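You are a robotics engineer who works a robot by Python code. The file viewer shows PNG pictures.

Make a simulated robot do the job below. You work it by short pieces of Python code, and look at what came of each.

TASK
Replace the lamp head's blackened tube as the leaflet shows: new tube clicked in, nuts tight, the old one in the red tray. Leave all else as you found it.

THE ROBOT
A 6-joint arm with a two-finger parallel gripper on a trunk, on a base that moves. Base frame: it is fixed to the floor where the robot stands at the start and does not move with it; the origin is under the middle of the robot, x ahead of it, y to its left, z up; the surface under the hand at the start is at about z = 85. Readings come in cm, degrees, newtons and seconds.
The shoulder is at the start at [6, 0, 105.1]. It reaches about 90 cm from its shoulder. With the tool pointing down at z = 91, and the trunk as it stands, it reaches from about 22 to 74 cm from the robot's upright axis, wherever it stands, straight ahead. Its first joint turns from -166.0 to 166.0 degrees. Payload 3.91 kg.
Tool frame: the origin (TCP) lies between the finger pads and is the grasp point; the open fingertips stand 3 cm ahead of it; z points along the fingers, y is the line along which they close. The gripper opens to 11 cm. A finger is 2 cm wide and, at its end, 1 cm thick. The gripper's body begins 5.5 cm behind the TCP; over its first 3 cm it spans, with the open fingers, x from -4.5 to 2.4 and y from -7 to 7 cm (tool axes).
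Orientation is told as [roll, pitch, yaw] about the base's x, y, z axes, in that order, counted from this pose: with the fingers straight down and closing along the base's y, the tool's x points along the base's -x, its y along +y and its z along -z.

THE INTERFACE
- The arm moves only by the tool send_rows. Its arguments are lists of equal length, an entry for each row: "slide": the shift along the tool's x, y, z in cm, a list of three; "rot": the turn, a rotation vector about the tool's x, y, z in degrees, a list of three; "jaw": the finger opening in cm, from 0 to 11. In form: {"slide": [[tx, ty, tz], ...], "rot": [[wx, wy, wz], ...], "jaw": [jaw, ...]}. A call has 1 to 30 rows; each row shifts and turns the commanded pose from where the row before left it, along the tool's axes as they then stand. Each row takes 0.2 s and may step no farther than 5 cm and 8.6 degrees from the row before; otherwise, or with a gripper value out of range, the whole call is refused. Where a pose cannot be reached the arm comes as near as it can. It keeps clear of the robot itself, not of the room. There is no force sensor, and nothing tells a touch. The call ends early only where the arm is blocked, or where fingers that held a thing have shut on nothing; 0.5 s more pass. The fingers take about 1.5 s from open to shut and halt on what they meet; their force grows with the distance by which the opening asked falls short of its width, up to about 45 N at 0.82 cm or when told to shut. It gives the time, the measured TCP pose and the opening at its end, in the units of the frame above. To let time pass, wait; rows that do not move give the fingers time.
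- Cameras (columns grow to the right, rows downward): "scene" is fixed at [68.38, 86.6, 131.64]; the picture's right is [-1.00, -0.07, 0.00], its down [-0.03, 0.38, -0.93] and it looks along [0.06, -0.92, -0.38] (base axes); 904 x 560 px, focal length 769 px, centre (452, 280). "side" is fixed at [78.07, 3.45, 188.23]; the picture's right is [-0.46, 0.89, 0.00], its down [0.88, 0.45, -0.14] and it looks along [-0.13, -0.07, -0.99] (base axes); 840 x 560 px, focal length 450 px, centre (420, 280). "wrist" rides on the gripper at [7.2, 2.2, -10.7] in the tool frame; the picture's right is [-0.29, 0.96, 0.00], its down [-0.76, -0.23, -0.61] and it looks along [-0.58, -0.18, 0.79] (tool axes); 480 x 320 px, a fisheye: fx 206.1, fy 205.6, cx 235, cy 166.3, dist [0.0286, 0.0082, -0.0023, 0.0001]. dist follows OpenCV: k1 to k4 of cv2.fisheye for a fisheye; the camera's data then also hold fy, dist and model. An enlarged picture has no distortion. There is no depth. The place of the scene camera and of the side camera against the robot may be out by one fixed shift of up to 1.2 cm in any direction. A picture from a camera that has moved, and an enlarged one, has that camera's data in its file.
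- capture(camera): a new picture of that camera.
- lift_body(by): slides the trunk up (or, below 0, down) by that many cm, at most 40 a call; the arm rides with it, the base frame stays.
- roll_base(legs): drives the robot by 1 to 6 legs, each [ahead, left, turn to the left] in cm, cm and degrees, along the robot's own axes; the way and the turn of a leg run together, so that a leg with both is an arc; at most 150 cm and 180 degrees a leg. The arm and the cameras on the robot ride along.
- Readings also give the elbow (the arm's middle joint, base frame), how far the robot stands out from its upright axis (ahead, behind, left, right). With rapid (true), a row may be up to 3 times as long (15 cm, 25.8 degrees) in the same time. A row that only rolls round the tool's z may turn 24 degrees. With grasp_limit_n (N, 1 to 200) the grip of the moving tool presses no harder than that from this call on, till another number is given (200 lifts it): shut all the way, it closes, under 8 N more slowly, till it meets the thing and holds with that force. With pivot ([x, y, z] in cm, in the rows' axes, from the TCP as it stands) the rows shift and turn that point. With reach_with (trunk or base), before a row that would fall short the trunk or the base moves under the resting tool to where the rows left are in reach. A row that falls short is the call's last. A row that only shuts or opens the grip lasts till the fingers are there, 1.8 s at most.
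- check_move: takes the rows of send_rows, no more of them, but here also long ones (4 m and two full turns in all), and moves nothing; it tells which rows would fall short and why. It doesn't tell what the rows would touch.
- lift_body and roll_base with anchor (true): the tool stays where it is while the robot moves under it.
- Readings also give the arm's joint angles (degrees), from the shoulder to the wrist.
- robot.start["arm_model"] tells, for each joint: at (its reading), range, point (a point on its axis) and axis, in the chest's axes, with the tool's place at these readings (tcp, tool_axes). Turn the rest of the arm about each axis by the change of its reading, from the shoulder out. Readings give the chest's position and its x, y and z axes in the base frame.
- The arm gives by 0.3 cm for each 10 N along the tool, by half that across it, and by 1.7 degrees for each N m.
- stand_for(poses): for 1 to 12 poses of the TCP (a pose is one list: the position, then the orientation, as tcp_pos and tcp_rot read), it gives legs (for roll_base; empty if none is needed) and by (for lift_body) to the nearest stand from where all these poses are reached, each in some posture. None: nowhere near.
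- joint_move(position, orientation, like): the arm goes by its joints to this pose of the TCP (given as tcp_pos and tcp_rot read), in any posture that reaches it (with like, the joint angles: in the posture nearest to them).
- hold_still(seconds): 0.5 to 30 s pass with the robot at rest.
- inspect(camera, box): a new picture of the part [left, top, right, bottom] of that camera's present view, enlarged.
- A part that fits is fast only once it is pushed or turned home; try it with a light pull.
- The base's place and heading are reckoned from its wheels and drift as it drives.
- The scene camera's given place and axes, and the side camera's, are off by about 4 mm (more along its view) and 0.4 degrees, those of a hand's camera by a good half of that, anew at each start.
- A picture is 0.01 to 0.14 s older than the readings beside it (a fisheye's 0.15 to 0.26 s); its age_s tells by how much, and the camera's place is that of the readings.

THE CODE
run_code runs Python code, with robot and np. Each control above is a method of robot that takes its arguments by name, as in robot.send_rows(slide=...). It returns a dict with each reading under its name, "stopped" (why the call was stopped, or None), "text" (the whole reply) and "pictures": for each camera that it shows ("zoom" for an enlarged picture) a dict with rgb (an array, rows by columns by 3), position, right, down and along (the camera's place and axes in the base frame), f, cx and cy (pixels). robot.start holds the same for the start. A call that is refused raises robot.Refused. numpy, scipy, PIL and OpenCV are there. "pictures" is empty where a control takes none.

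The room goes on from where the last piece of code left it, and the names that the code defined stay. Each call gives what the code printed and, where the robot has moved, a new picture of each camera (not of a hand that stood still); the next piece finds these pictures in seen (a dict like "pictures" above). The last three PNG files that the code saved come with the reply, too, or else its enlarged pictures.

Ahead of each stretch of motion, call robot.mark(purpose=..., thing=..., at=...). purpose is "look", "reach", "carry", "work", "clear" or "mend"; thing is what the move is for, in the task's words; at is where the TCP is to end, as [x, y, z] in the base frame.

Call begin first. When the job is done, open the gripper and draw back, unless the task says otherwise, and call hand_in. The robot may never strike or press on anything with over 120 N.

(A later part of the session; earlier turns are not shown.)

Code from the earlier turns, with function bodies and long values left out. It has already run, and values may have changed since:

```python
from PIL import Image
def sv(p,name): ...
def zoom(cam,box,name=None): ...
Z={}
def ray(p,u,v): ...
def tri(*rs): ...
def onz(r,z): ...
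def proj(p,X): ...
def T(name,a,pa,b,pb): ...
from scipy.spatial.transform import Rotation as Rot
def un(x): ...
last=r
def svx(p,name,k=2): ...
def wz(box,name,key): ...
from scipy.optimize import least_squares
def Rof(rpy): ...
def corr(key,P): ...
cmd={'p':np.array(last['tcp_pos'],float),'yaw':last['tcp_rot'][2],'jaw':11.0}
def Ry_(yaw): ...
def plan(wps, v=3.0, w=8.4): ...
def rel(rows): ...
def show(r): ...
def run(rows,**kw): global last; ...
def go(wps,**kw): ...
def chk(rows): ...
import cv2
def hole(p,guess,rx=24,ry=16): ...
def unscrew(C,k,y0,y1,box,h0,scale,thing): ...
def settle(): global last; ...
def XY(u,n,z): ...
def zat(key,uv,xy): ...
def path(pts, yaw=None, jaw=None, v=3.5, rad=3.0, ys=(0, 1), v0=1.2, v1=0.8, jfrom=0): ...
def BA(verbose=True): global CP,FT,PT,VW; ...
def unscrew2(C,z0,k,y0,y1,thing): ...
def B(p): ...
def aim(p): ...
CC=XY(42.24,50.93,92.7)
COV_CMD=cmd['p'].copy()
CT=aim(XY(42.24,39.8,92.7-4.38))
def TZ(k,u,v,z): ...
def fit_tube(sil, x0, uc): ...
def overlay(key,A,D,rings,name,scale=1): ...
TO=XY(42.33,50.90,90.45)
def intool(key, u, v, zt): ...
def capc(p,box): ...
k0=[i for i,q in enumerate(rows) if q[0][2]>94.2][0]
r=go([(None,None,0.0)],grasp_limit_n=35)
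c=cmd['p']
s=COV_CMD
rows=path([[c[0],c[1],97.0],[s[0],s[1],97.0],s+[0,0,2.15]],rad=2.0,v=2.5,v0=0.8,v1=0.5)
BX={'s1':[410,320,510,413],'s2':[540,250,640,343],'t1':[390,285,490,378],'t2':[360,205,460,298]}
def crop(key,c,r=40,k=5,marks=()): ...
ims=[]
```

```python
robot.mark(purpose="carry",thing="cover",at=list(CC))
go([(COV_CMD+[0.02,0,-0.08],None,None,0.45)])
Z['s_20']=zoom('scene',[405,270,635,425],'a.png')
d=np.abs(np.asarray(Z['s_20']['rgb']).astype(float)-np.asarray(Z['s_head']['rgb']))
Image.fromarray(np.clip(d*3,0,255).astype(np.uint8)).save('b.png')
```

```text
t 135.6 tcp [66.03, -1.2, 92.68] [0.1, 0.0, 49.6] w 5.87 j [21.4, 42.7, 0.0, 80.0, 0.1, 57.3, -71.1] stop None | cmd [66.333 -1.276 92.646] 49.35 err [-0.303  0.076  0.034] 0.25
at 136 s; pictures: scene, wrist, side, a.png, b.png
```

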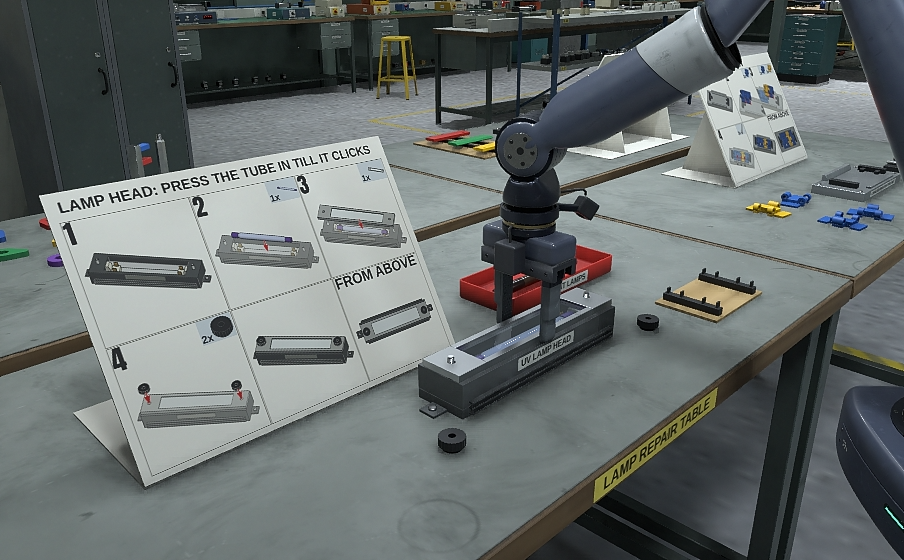

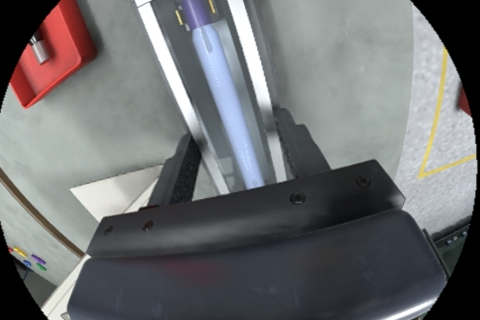

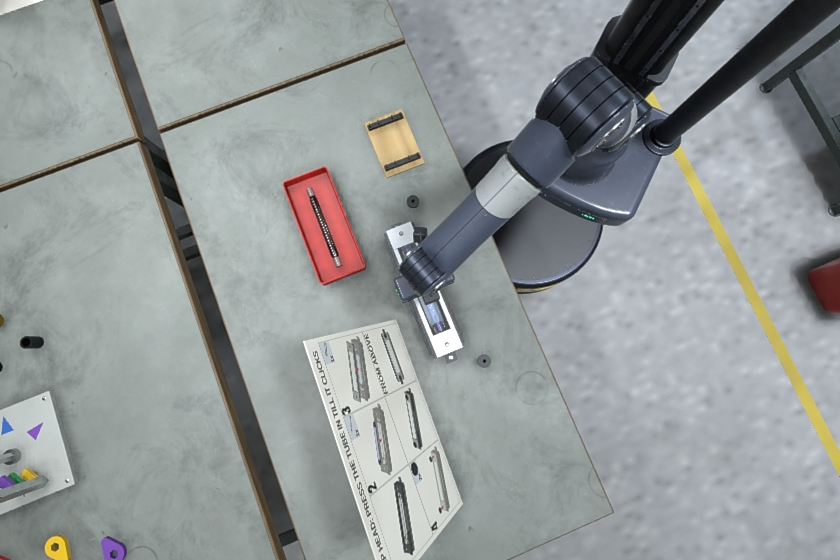

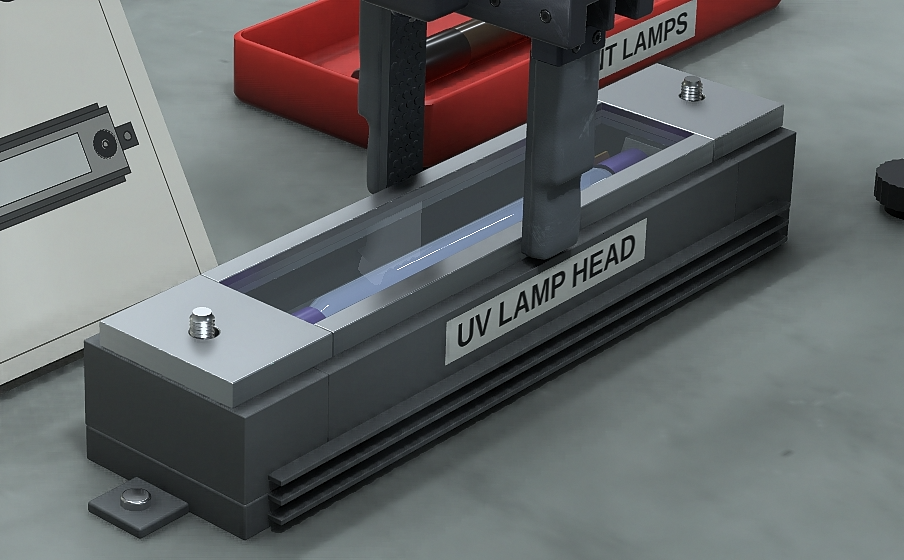

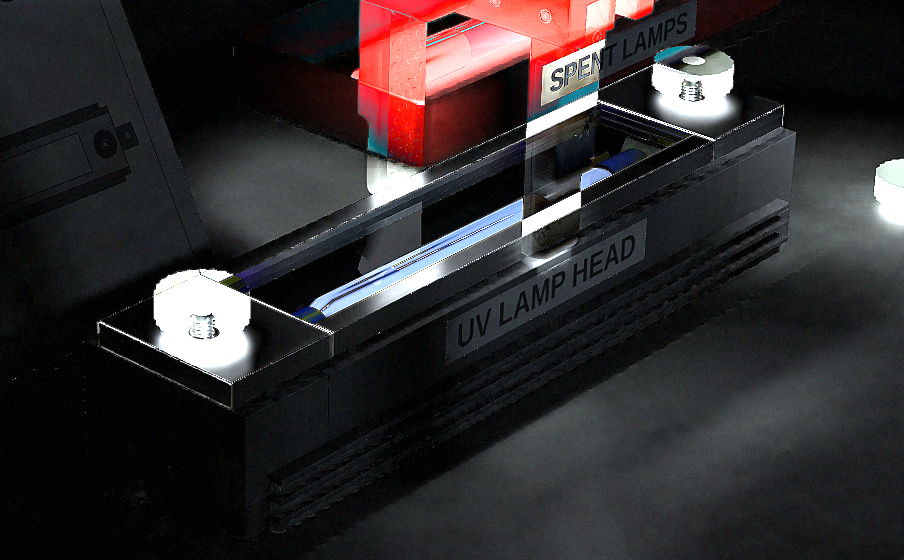

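```python
robot.mark(purpose="clear",thing="cover",at=list(CC+[0,0,4]))
go([(None,None,7.0)])
G2=np.array([48.76,-13.04,88.36])
robot.mark(purpose="reach",thing="near nut",at=[48.63,-12.96,88.4])
c=cmd['p']
rows=path([[c[0],c[1],96.5],[G2[0],G2[1],96.5],G2],yaw=88,jaw=4.4,jfrom=0.25,rad=2.5,v=3.2,v1=0.6,ys=(0.12,0.9))
print([(round(float(q[0][2]),1),q[2]) for q in rows]);run(rows);settle()
_=wz([175,70,295,190],'a.png','w_21')
Z['s_21']=zoom('scene',[600,285,700,378],'b.png')
zoom('scene',[405,270,635,425],'c.png')
print(proj(corr('w_21',CP),np.array(last['tcp_pos'])+Rof(last['tcp_rot'])@[0,0,1.75]))
```

```text
t 136.1 tcp [66.06, -1.27, 92.48] [0.2, 0.1, 49.6] w 6.95 j [21.4, 42.8, 0.0, 80.1, 0.1, 57.1, -71.1] stop None | cmd [66.333 -1.276 92.646] 49.35 err [-0.273  0.006 -0.166] 0.25
[(94.2, 7.0), (96.2, 7.0), (96.5, 7.0), (96.5, 4.4), (96.5, 4.4), (96.5, 4.4), (96.5, 4.4), (96.4, 4.4), (94.2, 4.4), (91.9, 4.4), (90.1, 4.4), (88.9, 4.4), (88.4, 4.4)]
t 139.3 tcp [48.38, -13.04, 88.26] [0.2, -0.3, 88.2] w 4.35 j [46.4, 38.5, 0.0, 98.7, 0.0, 43.0, -134.6] stop None | cmd [ 48.76 -13.04  88.36] 88.0 err [-0.38  0.   -0.1 ] 0.2
t 139.8 tcp [48.38, -13.04, 88.27] [0.1, -0.3, 88.2] w 4.35 j [46.4, 38.5, 0.0, 98.7, 0.0, 43.0, -134.6] stop None | cmd [ 48.76 -13.04  88.36] 88.0 err [-0.38  0.   -0.09] 0.2
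[490.428 573.064]
at 140 s; pictures: scene, wrist, side, a.png, b.png, c.png
```

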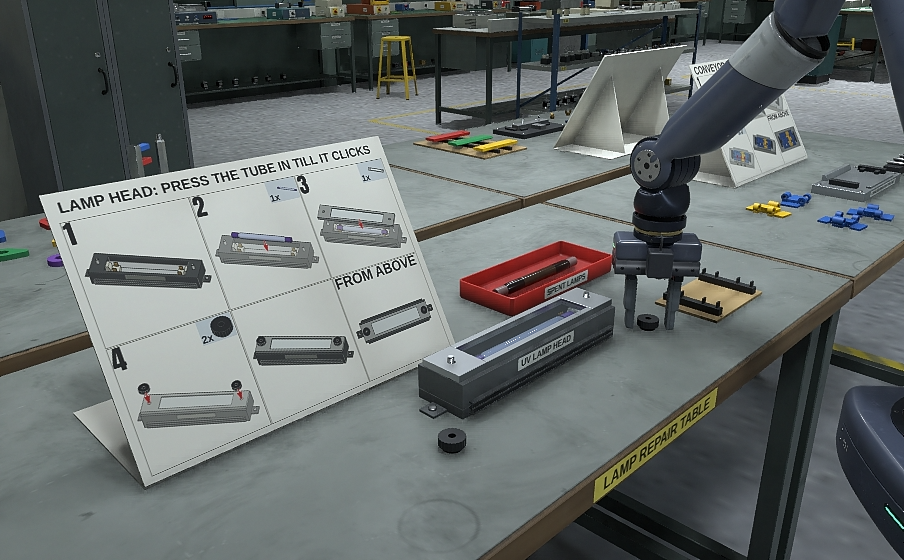

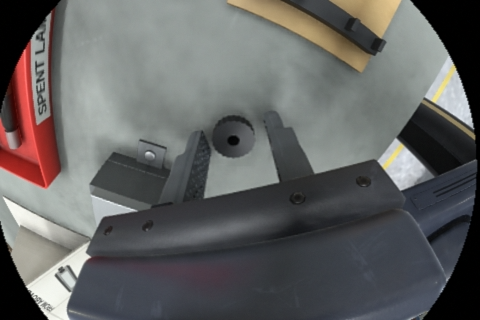

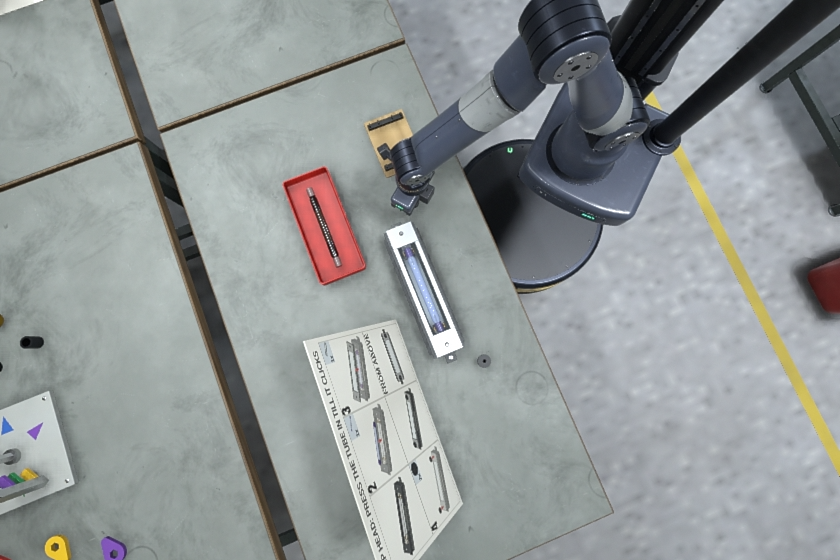

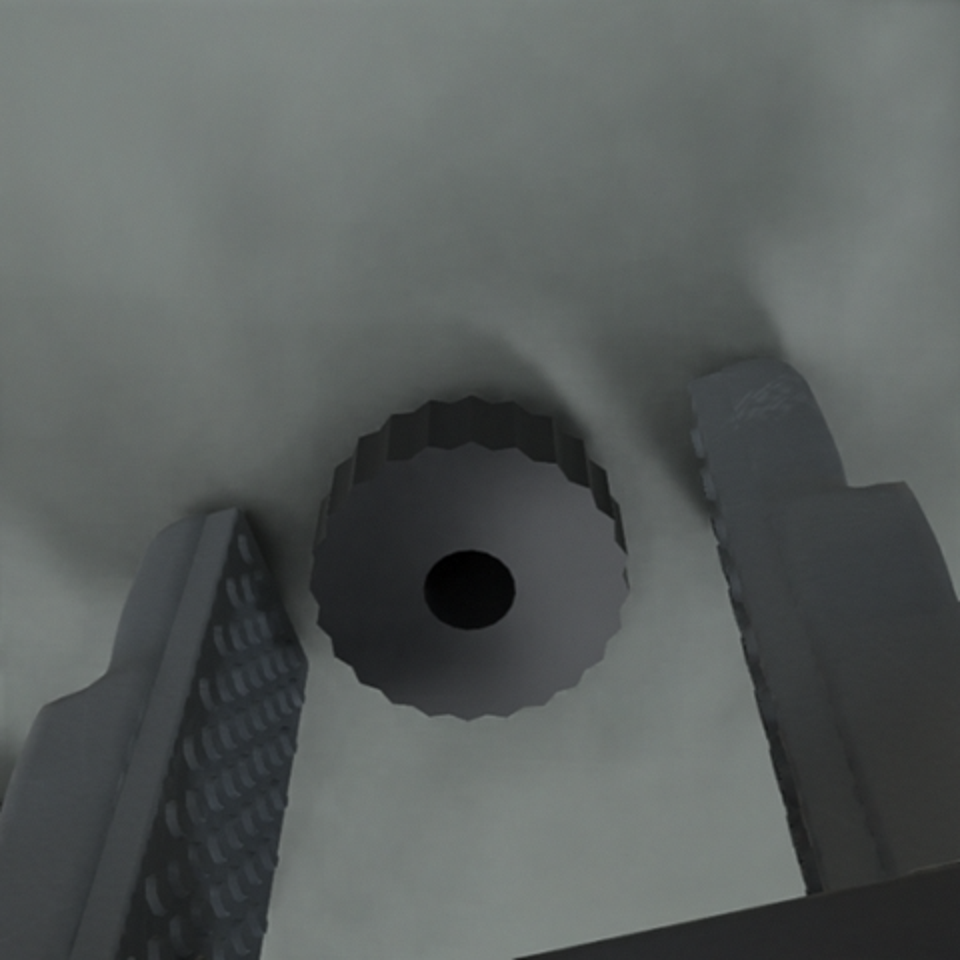

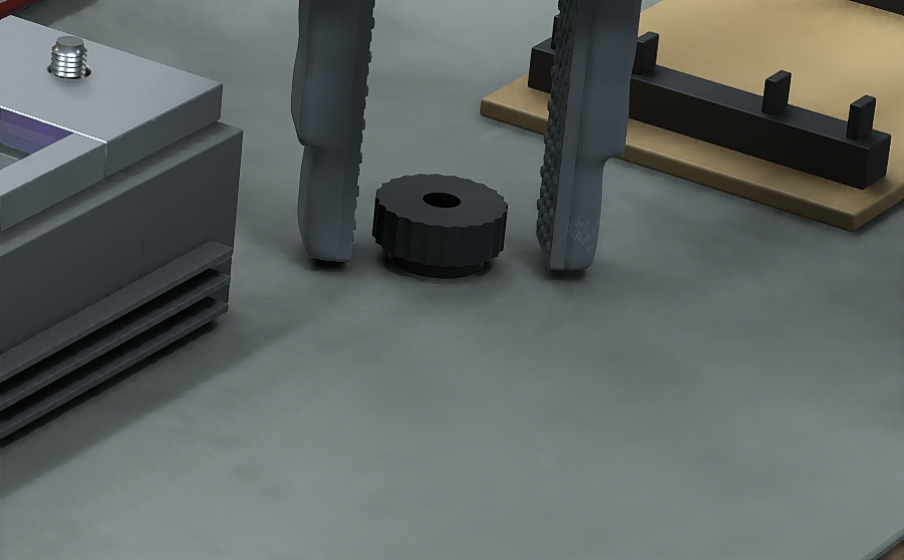

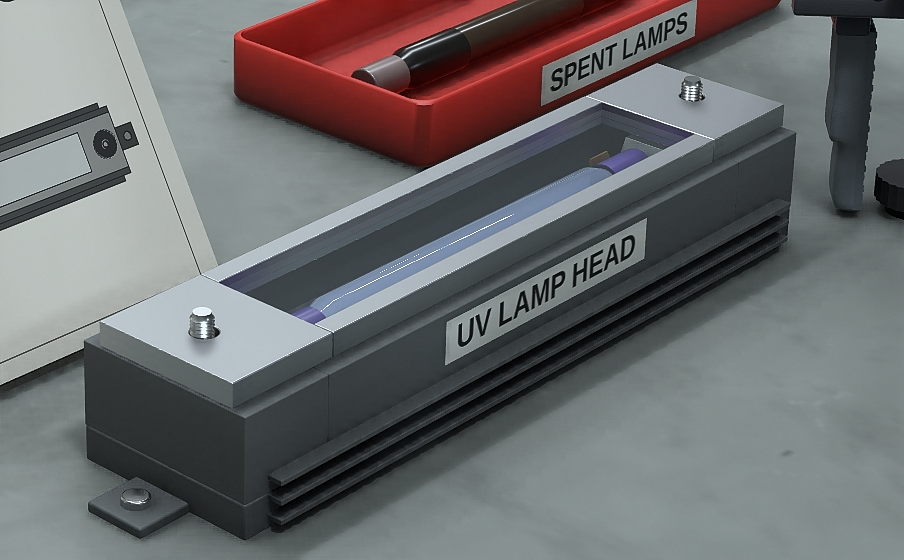

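```python
print(intool('w_21',470,590,1.65),intool('w_3',483,575,1.72))
r=go([(cmd['p']+[0.16,0.03,0.07],None,3.7),(None,None,0.0)],grasp_limit_n=200)
assert 2.6<r['width']<3.1
C2=np.array([57.82,-11.17])
robot.mark(purpose="carry",thing="near nut",at=[57.63,-11.1,94.2])
c=cmd['p']
rows=path([[c[0],c[1],97.0],[C2[0],C2[1],97.0],[C2[0],C2[1],94.8]],yaw=126,rad=2.0,v=2.5,v1=0.4)
run(rows);settle()
_=wz([175,70,295,190],'a.png','w_22')
Z['s_22']=zoom('scene',[540,260,640,353],'b.png')
```

```text
[-0.063 -0.218  1.65 ] [ 0.059 -0.046  1.72 ]
t 140.5 tcp [48.65, -12.83, 88.4] [0.2, -0.3, 88.2] w 2.88 j [46.2, 38.5, 0.0, 98.5, 0.0, 43.3, -134.3] stop None | cmd [ 48.92 -13.01  88.43] 88.0 err [-0.27  0.18 -0.03] 0.2
t 142.9 tcp [57.59, -11.05, 94.73] [0.0, -0.3, 126.0] w 2.88 j [36.7, 37.6, 0.0, 84.8, 0.1, 57.9, -162.8] stop None | cmd [ 57.82 -11.17  94.8 ] 126.0 err [-0.23  0.12 -0.07] 0.0
t 143.4 tcp [57.57, -11.06, 94.76] [0.0, -0.3, 125.9] w 2.88 j [36.7, 37.5, 0.0, 84.8, 0.1, 57.9, -162.7] stop None | cmd [ 57.82 -11.17  94.8 ] 126.0 err [-0.25  0.11 -0.04] -0.1
at 143 s; pictures: scene, wrist, side, a.png, b.png
```

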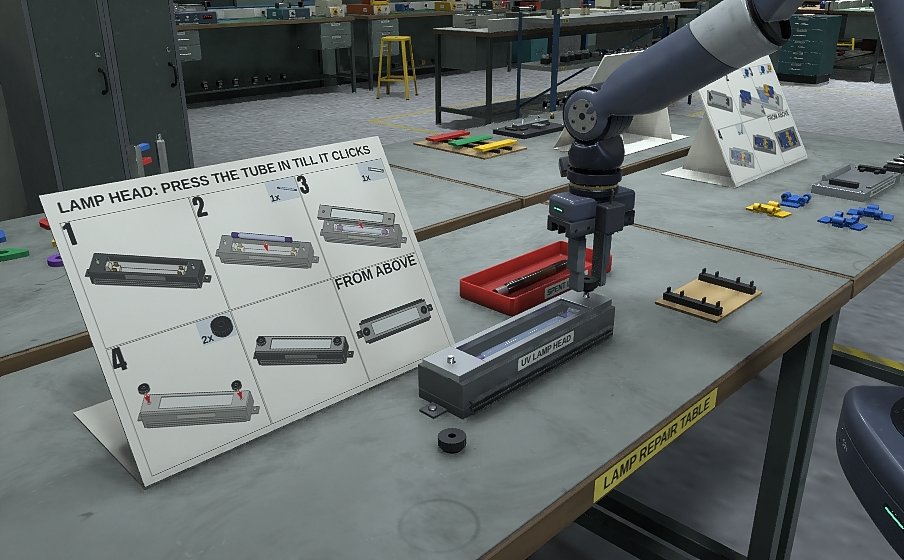

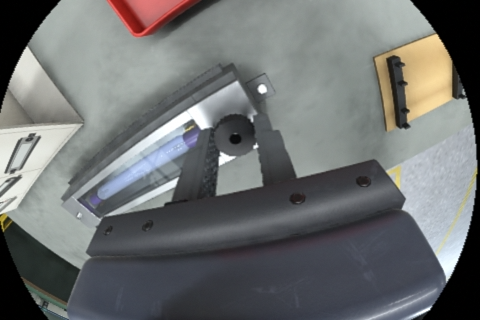

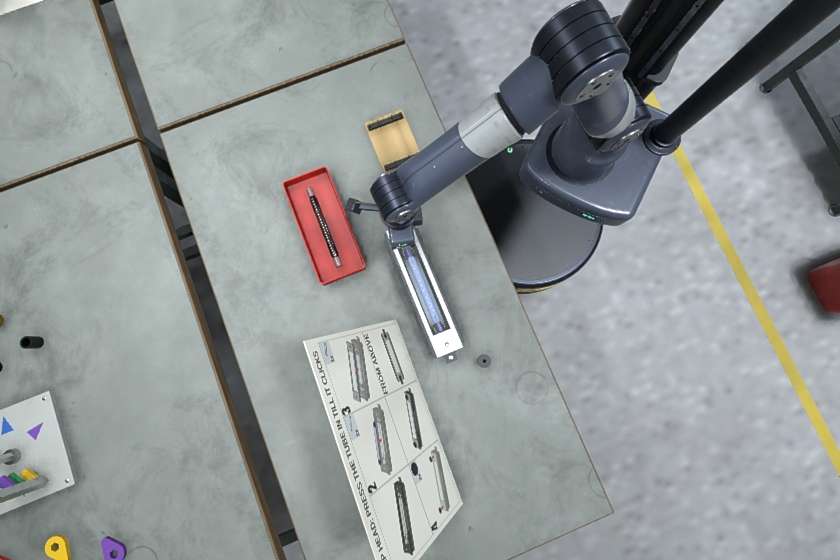

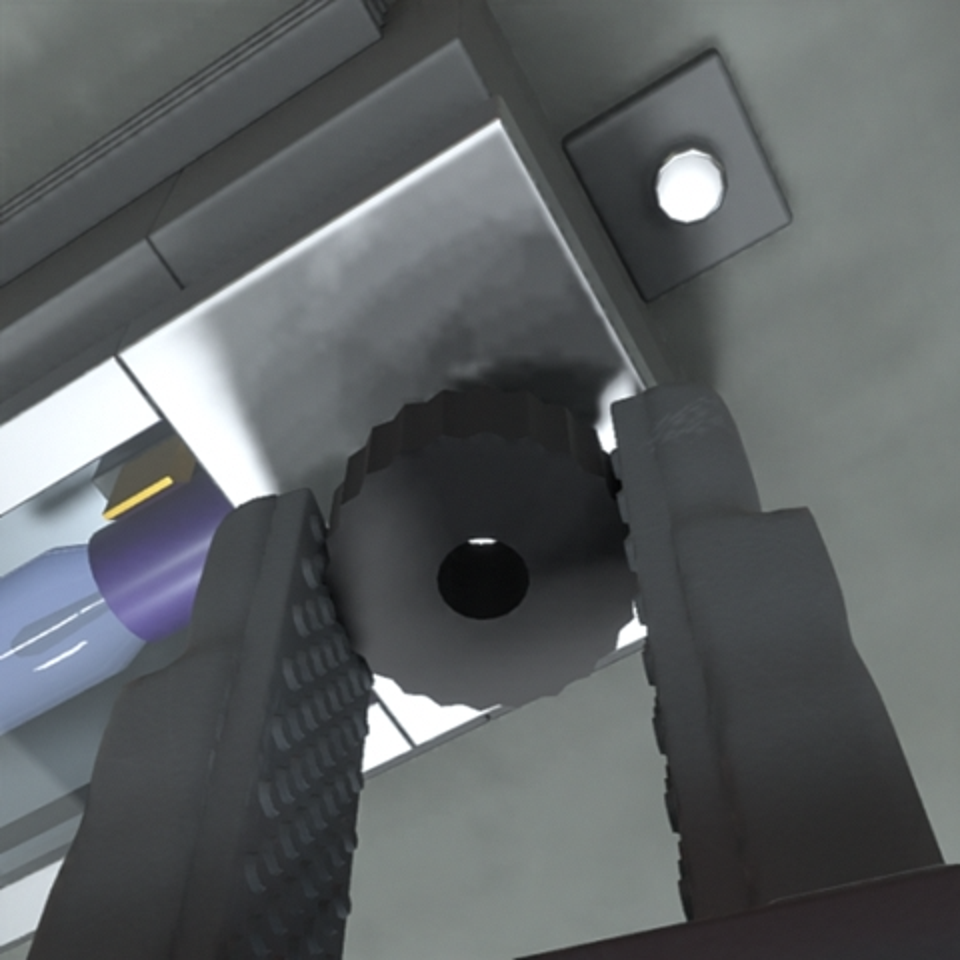

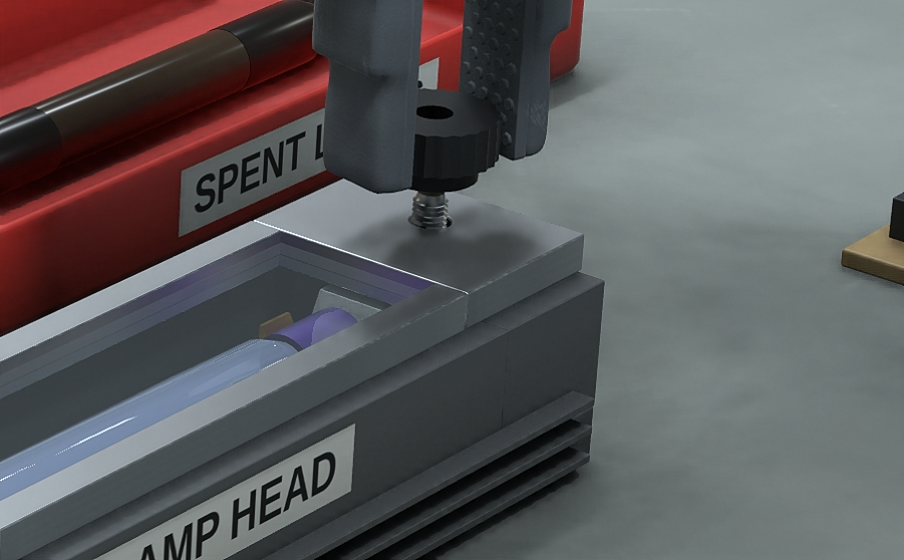

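```python
def nut_offset(ref,refnut,zref,cur,curnut,zcur,feats):
    pr=corr(ref,CP);X=[onz(ray(pr,*a),z) for a,b,z in feats];Nr=onz(ray(pr,*refnut),zref)
    p0=corr(cur,CP);tc=Z[cur]['tcp']
    def cam(x):
        p=dict(p0);dR=Rot.from_rotvec(np.radians(x[3:])).as_matrix();p['position']=tc+x[:3]+dR@(p0['position']-tc)
        for q in('right','down','along'):p[q]=dR@p0[q]
        return p
    s_=least_squares(lambda x:np.r_[np.concatenate([proj(cam(x),Xi)-b for Xi,(a,b,z) in zip(X,feats)])/1.5,x[3:]/0.2,x[:3]/0.2],np.zeros(6))
    print('pose fix',s_.x,'res',np.abs(s_.fun).max())
    return onz(ray(cam(s_.x),*curnut),zcur)-Nr
h=hole(Z['s_22'],(437,112),18);print(h,(161.05-h[1])/41.4,'expected u',433.4+2.83*(161.05-h[1])/41.4)
rise=(161.05-h[1])/41.4
print(nut_offset('w_5',(481.5,574),91.93+0.336,'w_22',(483,578.5),91.93+rise,[((469,45),(459,39),89.52),((134,241),(147,238),89.52),((730,69),(716,53),85.5),((802,244),(792,219),85.5),((699,205),(690,187),85.85),((151,491),(171,479),89.07),((79,528),(105,516),89.07)]))
```

```text
[435.196 112.559 383.362] 1.171291483975529 expected u 436.7147548996507
pose fix [-0.154 -0.108  0.008 -0.04  -0.03   0.1  ] res 0.9319387377387708
[ 0.056 -0.066  0.835]
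at 143 s; pictures: none, as the robot has not moved
```

```python
C2=np.array([57.78,-11.12])
robot.mark(purpose="work",thing="near nut",at=[57.63,-11.1,94.0])
go([([C2[0],C2[1],93.95],None,None,0.3)])
def rise2(ex,name='a.png'):
    p=zoom('scene',[540,260,640,353],name);h=hole(p,(436,161-ex*41.4),18);r_=(161.05-h[1])/41.4;print('hole',h,'rise',round(r_,3));return r_
r0=rise2(0.55)
assert r0<0.66
go([(None,-200,None)])
zoom('scene',[540,260,640,353],'b.png')
_=wz([175,70,295,190],'c.png','w_23')
```

```text
t 144.1 tcp [57.67, -11.05, 94.16] [0.1, -0.3, 125.9] w 2.88 j [36.7, 38.2, 0.0, 85.2, 0.0, 56.9, -162.6] stop None | cmd [ 57.78 -11.12  93.95] 126.0 err [-0.11  0.07  0.21] -0.1
hole [435.278 140.588 405.417] rise 0.494
t 147.4 tcp [57.51, -11.13, 94.01] [0.1, -0.1, 160.3] w 2.88 j [36.6, 38.2, 0.0, 85.3, -0.2, 56.6, 163.1] stop None | cmd [ 57.78 -11.12  93.95] -200.0 err [-0.27 -0.01  0.06] 0.3
at 147 s; pictures: scene, wrist, side, a.png, b.png, c.png
```

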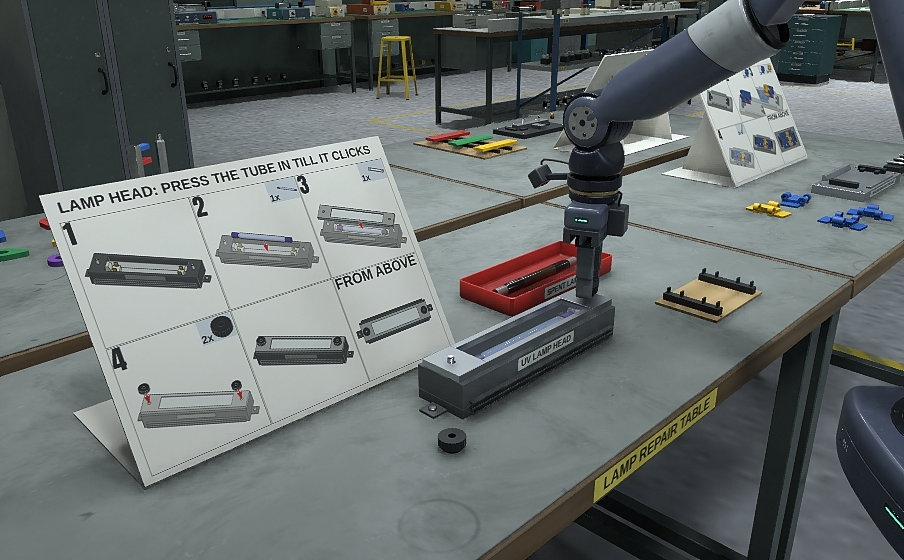

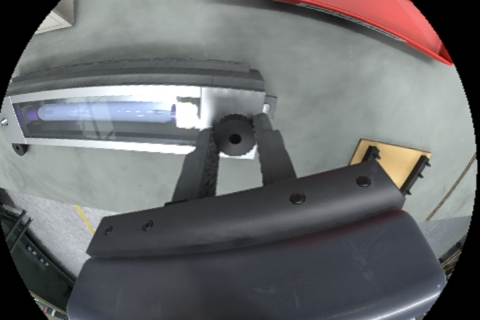

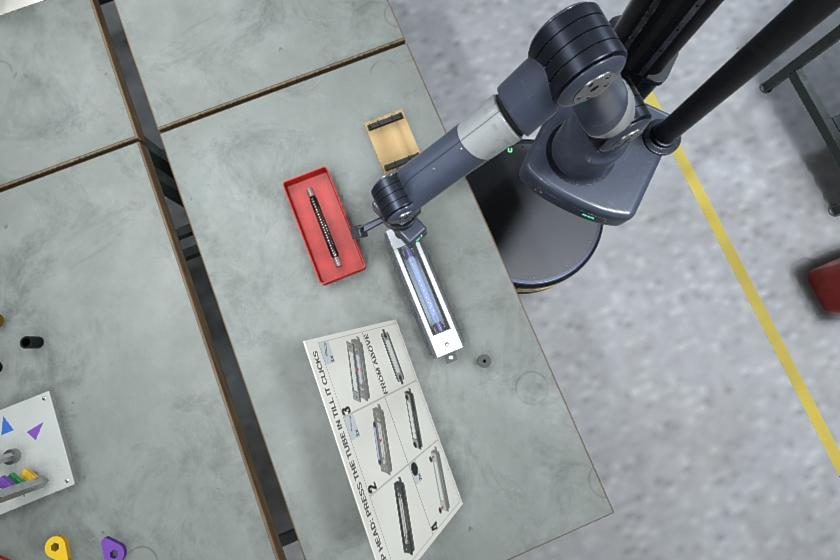

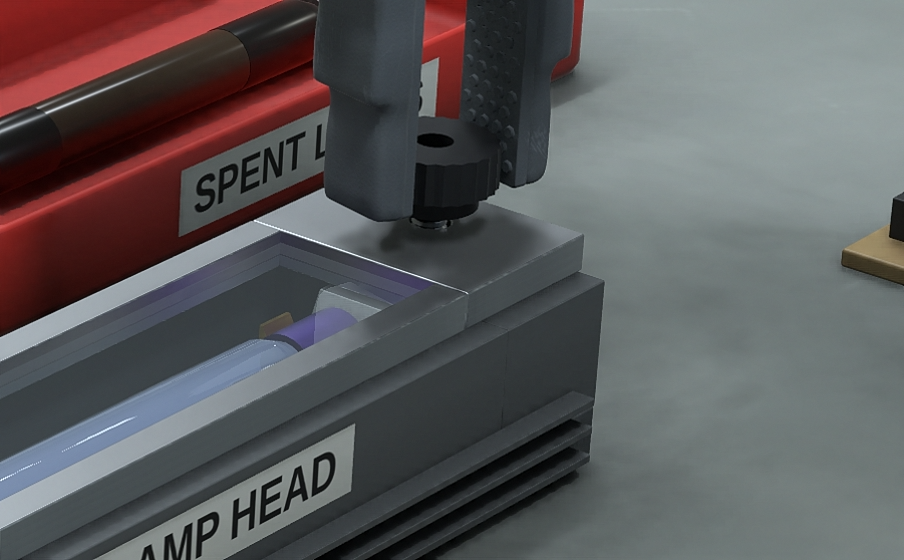

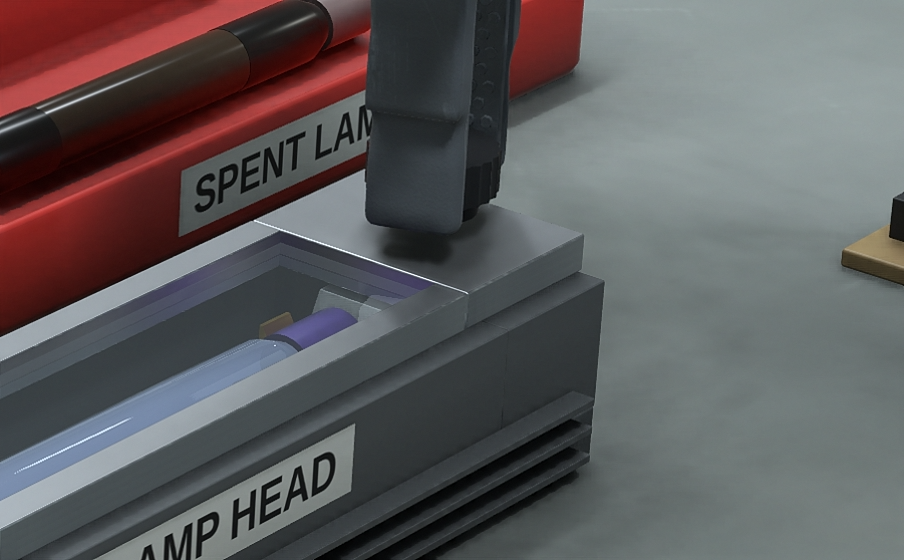

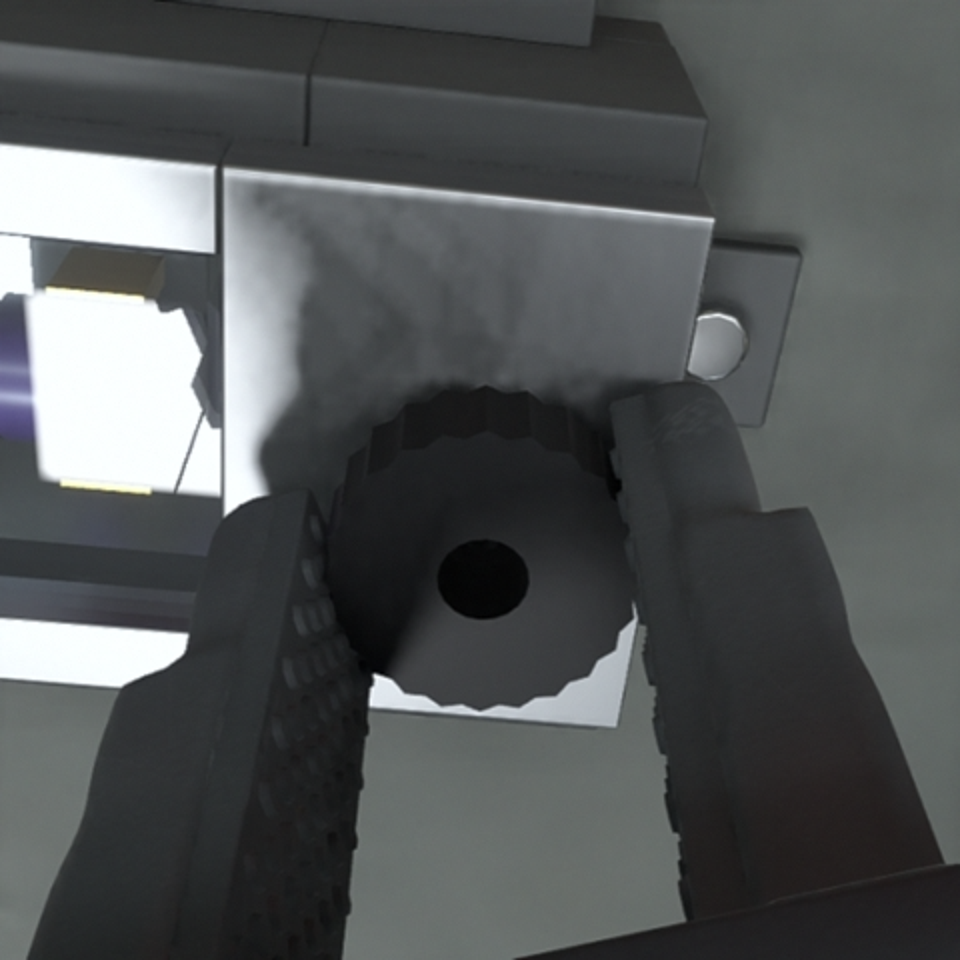

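```python
def regrip(C,z,y1):
    go([(None,None,3.9),([C[0],C[1],z],cmd['yaw']+8.3,None),(None,y1,None),(None,None,0.0)])
ex=0.494
for k in range(1,5):
    ex-=0.114
    robot.mark(purpose="work",thing="near nut",at=[57.63,-11.1,93.7+max(0,ex-0.114)])
    regrip(C2,93.75+ex,128)
    rr=rise2(ex)
    assert abs(rr-ex)<0.05
    ex=rr
    if k<4: go([([C2[0],C2[1],cmd['p'][2]-0.1],128-8.3,None),(None,-200,None)])
_=wz([175,70,295,190],'c.png','w_24')
```

```text
t 151.7 tcp [57.49, -11.11, 94.13] [-0.1, 0.0, 128.3] w 2.88 j [36.8, 38.1, 0.0, 85.3, 0.1, 56.6, -165.2] stop None | cmd [ 57.78 -11.12  94.13] 128.0 err [-0.29  0.01  0.  ] 0.3
hole [435.5   145.183 390.696] rise 0.383
t 155.2 tcp [57.63, -11.12, 93.95] [-0.1, -0.1, 159.8] w 2.88 j [36.7, 38.2, 0.0, 85.3, 0.0, 56.5, 163.4] stop None | cmd [ 57.78 -11.12  94.03] -200.0 err [-0.15  0.   -0.08] -0.2
t 159.5 tcp [57.55, -11.0, 93.86] [0.2, -0.2, 128.5] w 2.88 j [36.6, 38.2, 0.0, 85.4, -0.2, 56.6, -165.0] stop None | cmd [ 57.78  -11.12   94.019] 128.0 err [-0.23   0.12  -0.159] 0.5
hole [435.985 149.938 376.226] rise 0.268
t 163.1 tcp [57.5, -11.11, 93.86] [0.3, -0.2, 159.8] w 2.88 j [36.6, 38.3, 0.0, 85.5, -0.2, 56.3, 163.6] stop None | cmd [ 57.78  -11.12   93.919] -200.0 err [-0.28   0.01  -0.059] -0.2
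t 167.4 tcp [57.56, -11.05, 93.94] [0.3, 0.0, 128.3] w 2.88 j [36.5, 38.3, 0.0, 85.5, -0.3, 56.3, -164.7] stop None | cmd [ 57.78  -11.12   93.904] 128.0 err [-0.22   0.07   0.036] 0.3
hole [435.319 154.59  386.233] rise 0.156
t 170.9 tcp [57.48, -11.16, 93.66] [0.1, 0.0, 160.1] w 2.88 j [36.7, 38.4, 0.0, 85.7, -0.2, 55.9, 163.3] stop None | cmd [ 57.78  -11.12   93.804] -200.0 err [-0.3   -0.04  -0.144] 0.1
t 175.2 tcp [57.49, -11.11, 93.69] [-0.2, 0.3, 128.2] w 2.87 j [36.8, 38.2, 0.0, 85.8, 0.1, 55.7, -165.2] stop None | cmd [ 57.78  -11.12   93.792] 128.0 err [-0.29   0.01  -0.102] 0.2
hole [435.328 159.249 376.013] rise 0.044
at 175 s; pictures: scene, wrist, side, a.png, c.png
```

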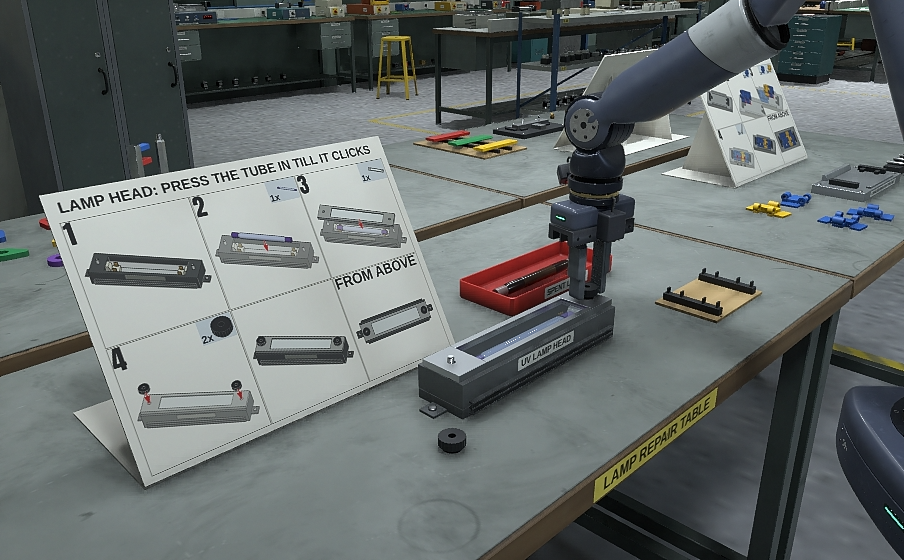

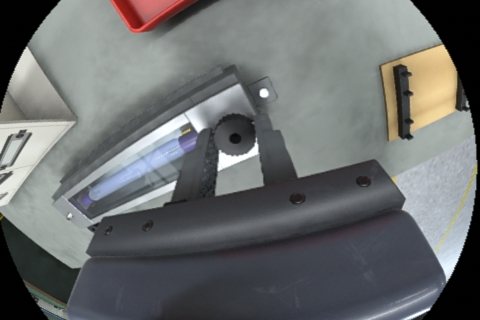

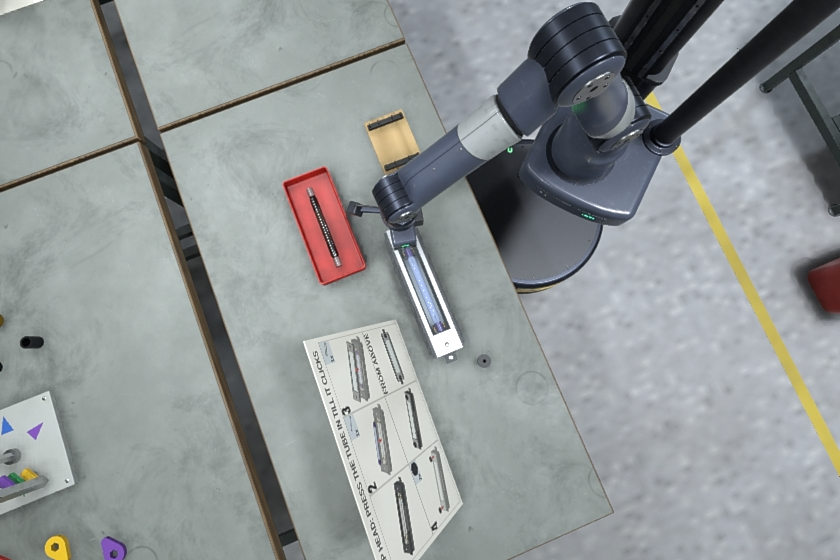

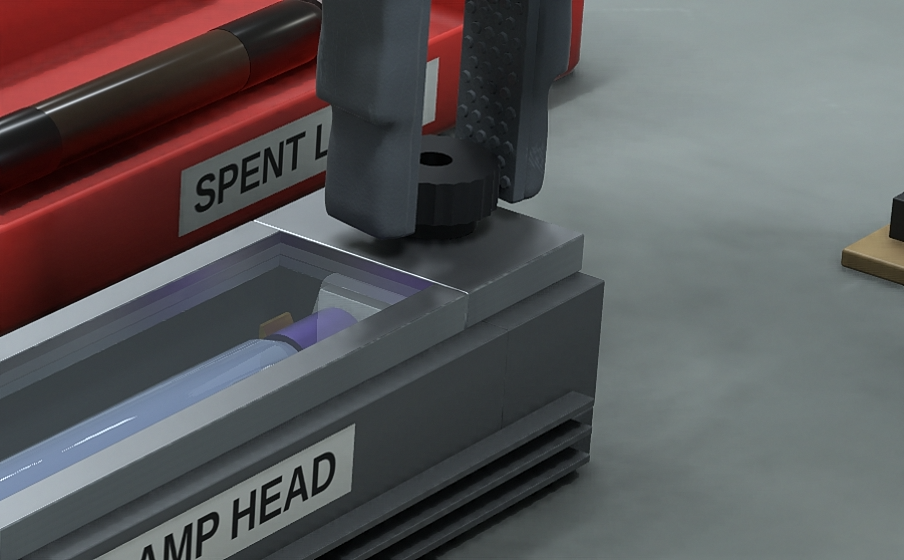

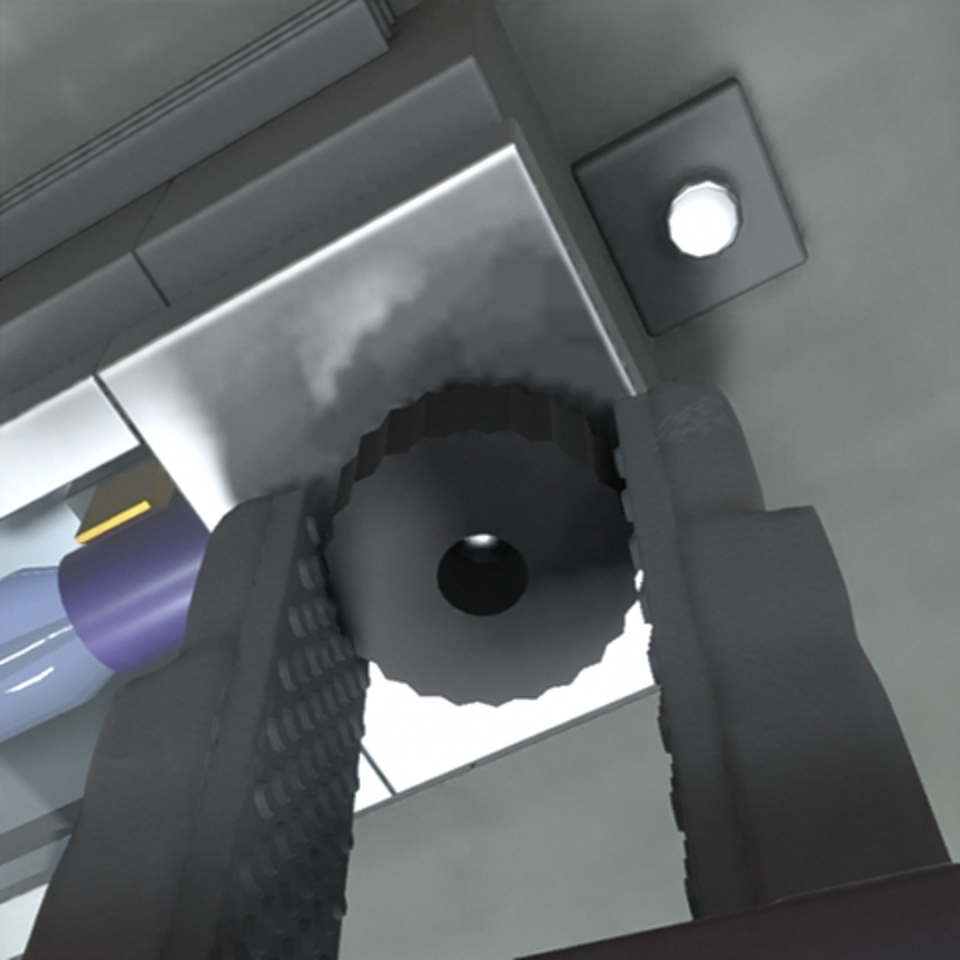

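```python
from scipy.ndimage import map_coordinates
def knurl(key,guess=(483,575)):
    p=corr(key,CP);im=np.asarray(Z[key]['rgb']).astype(float).mean(2)
    h=hole(Z[key],(guess[0]/2,guess[1]/2),30,28)
    c=intool(key,guess[0],guess[1],1.72);R=Rof(Z[key]['rot']);out=[]
    th=np.radians(np.arange(150,240,0.5))
    sig=0
    for rr in np.arange(1.38,1.58,0.02):
        P=np.array([proj(p,Z[key]['tcp']+R@(c+rr*np.array([np.cos(t),np.sin(t),0]))) for t in th])/2-0.5
        sig=sig+(map_coordinates(im,[P[:,1],P[:,0]],order=1))
    sig=sig-np.polyval(np.polyfit(th,sig,4),th)
    a_=(sig*np.hanning(len(th))*np.exp(-24j*th)).sum()
    return round(float(np.degrees(np.angle(a_))/24%15),1),round(abs(a_))
print('before',knurl('w_24'))
robot.mark(purpose="work",thing="near nut",at=[57.63,-11.1,93.7])
go([([C2[0],C2[1],cmd['p'][2]-0.04],128-8.3,None),(None,25,None),(None,-27,None,3,10.5)]);settle()
_=wz([175,70,295,190],'c.png','w_25');print(knurl('w_25'))
Z['s_25']=zoom('scene',[540,260,640,353],'a.png')
```

```text
before (11.4, 9567)
t 177.7 tcp [57.49, -11.15, 93.64] [-0.2, -0.1, -26.6] w 2.79 j [36.6, 38.4, 0.0, 85.7, -0.1, 55.7, -10.0] stop None | cmd [ 57.78  -11.12   93.752] -27.0 err [-0.29  -0.03  -0.112] 0.4
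t 178.2 tcp [57.5, -11.15, 93.64] [-0.2, 0.0, -26.8] w 2.79 j [36.6, 38.4, 0.0, 85.7, -0.2, 55.7, -9.8] stop None | cmd [ 57.78  -11.12   93.752] -27.0 err [-0.28  -0.03  -0.112] 0.2
(12.1, 428)
at 178 s; pictures: scene, wrist, side, c.png, a.png
```

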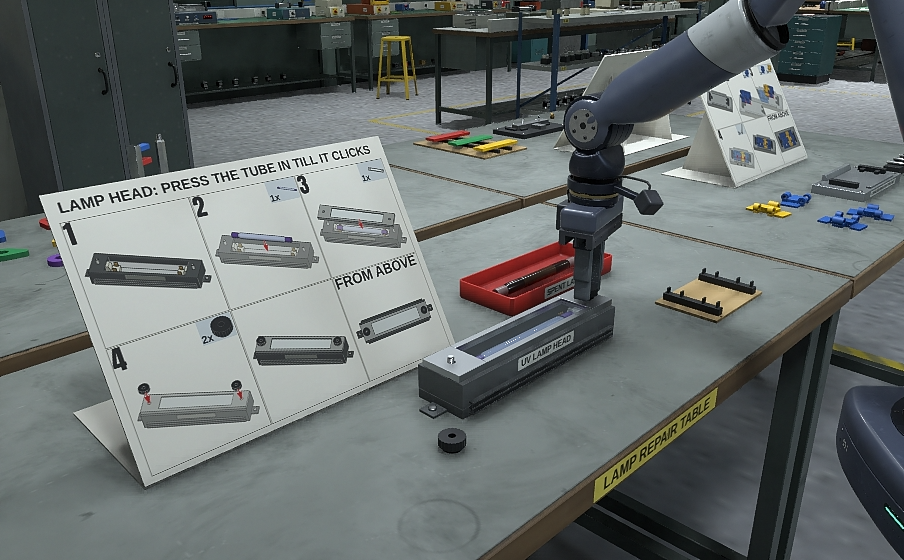

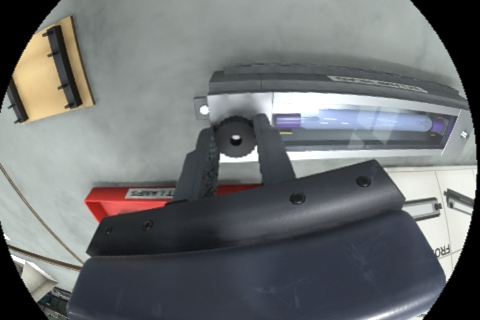

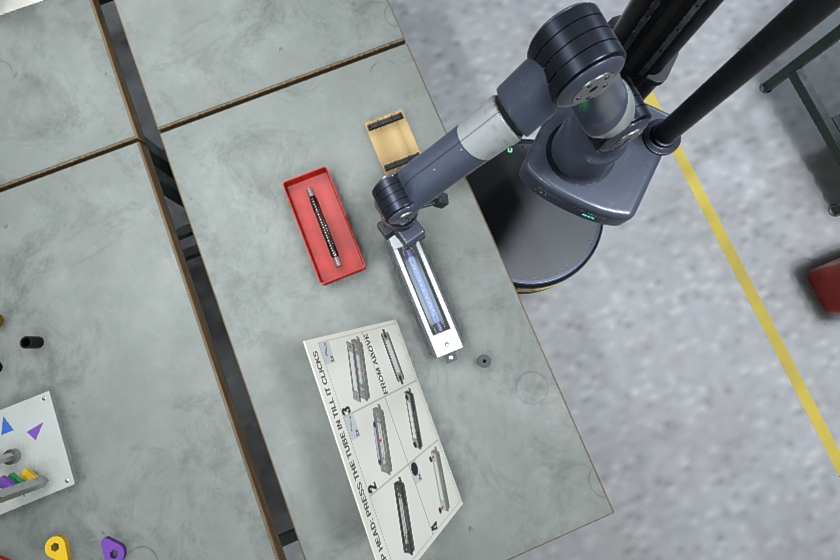

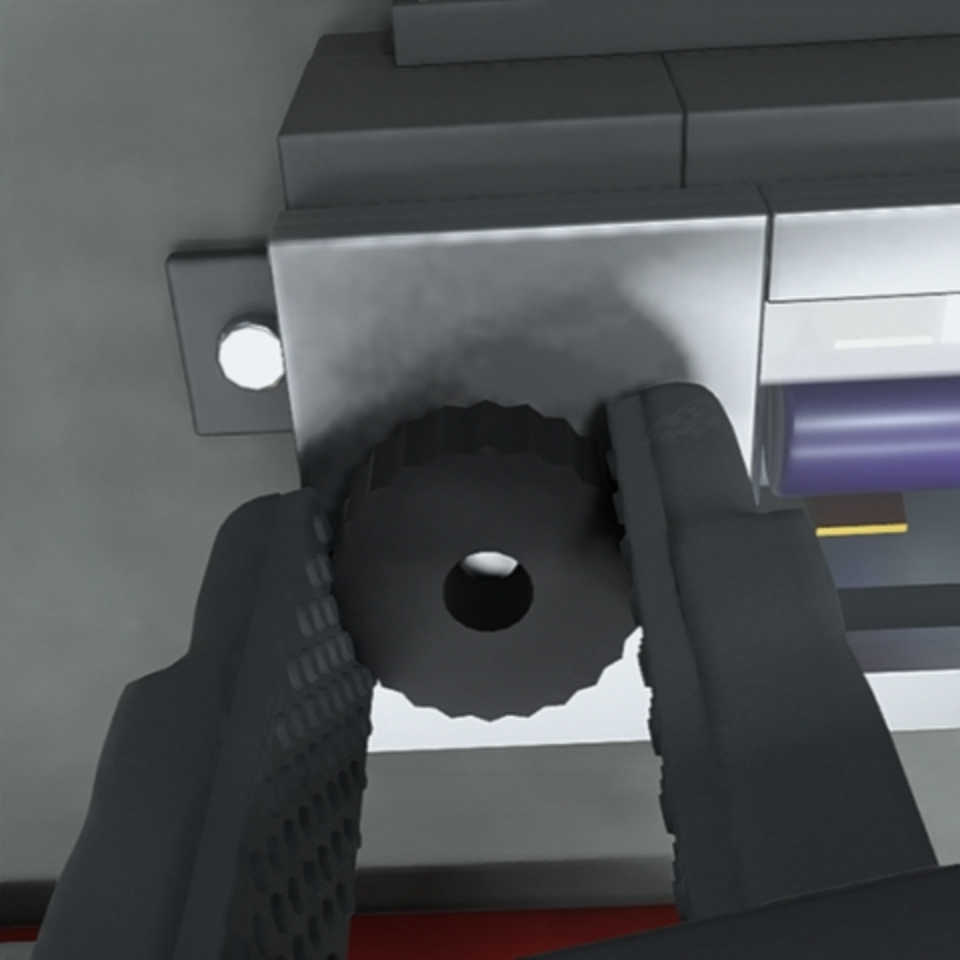

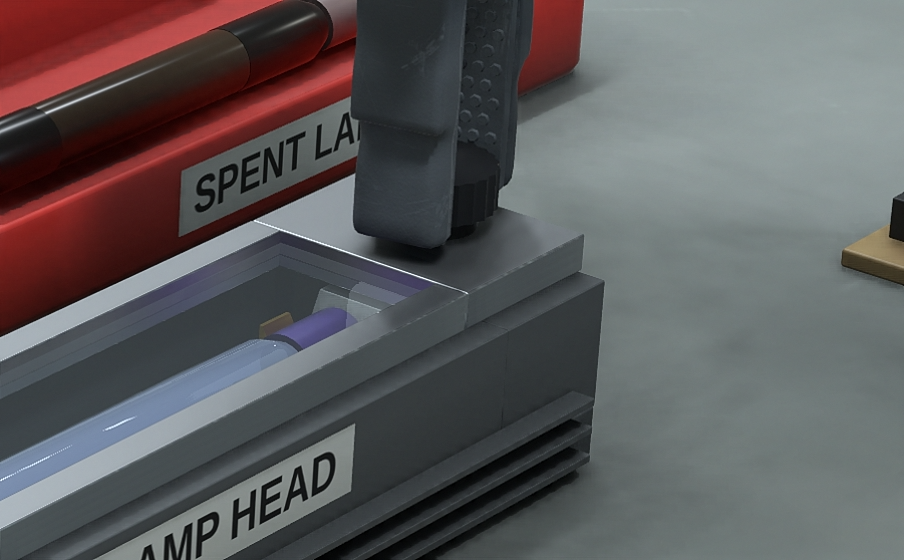

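```python
def whole(key,guess=(483,580)):
    im=np.asarray(Z[key]['rgb']).astype(float).mean(2)
    # ring fit of the bore's rim: lower half is dark against the nut's top
    best=None
    g=cv2.GaussianBlur(np.log(np.clip(im,5,90)),(0,0),0.7);th=np.radians(np.arange(-20,200,4))
    for du in np.arange(-25,26,1):
        for dv in np.arange(-40,41,1):
            u,v=guess[0]+du,guess[1]+dv
            f=lambda k:map_coordinates(g,[(v+40*k*np.sin(th))/2-.5,(u+45*k*np.cos(th))/2-.5],order=1).mean()
            sc=f(1.08)-f(0.92)
            if best is None or sc>best[0]:best=(sc,u,v)
    return best[1:]
print(whole('w_25'),knurl('w_25',whole('w_25')))
robot.mark(purpose="work",thing="near nut",at=[57.63,-11.1,93.7])
go([(None,-49.5,None,3,7.5)]);settle()
_=wz([175,70,295,190],'c.png','w_26');print(whole('w_26'),knurl('w_26',whole('w_26')))
Z['s_26']=zoom('scene',[540,260,640,353])
def strip(keys,box,k=4,gain=3):
    return Image.fromarray(np.hstack([cv2.resize(np.clip(np.asarray(Z[q]['rgb']).astype(float)[box[1]:box[3],box[0]:box[2]]*gain,0,255).astype(np.uint8),None,fx=k,fy=k,interpolation=cv2.INTER_CUBIC) for q in keys]))
strip(['s_n2','s_25','s_26'],[410,125,510,250]).save('a.png')
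```

```text
(np.int64(488), np.int64(592)) (6.7, 10033)
t 179.2 tcp [57.54, -11.25, 93.68] [-0.1, -0.1, -48.4] w 2.81 j [36.6, 38.4, 0.0, 85.6, -0.2, 55.9, 11.8] stop None | cmd [ 57.78  -11.12   93.752] -49.5 err [-0.24  -0.13  -0.072] 1.1
t 179.7 tcp [57.54, -11.25, 93.68] [-0.1, -0.1, -48.6] w 2.82 j [36.6, 38.4, 0.0, 85.6, -0.2, 55.9, 12.1] stop None | cmd [ 57.78  -11.12   93.752] -49.5 err [-0.24  -0.13  -0.072] 0.9
(np.int64(487), np.int64(589)) (12.8, 10745)
at 180 s; pictures: scene, wrist, side, c.png, a.png
```

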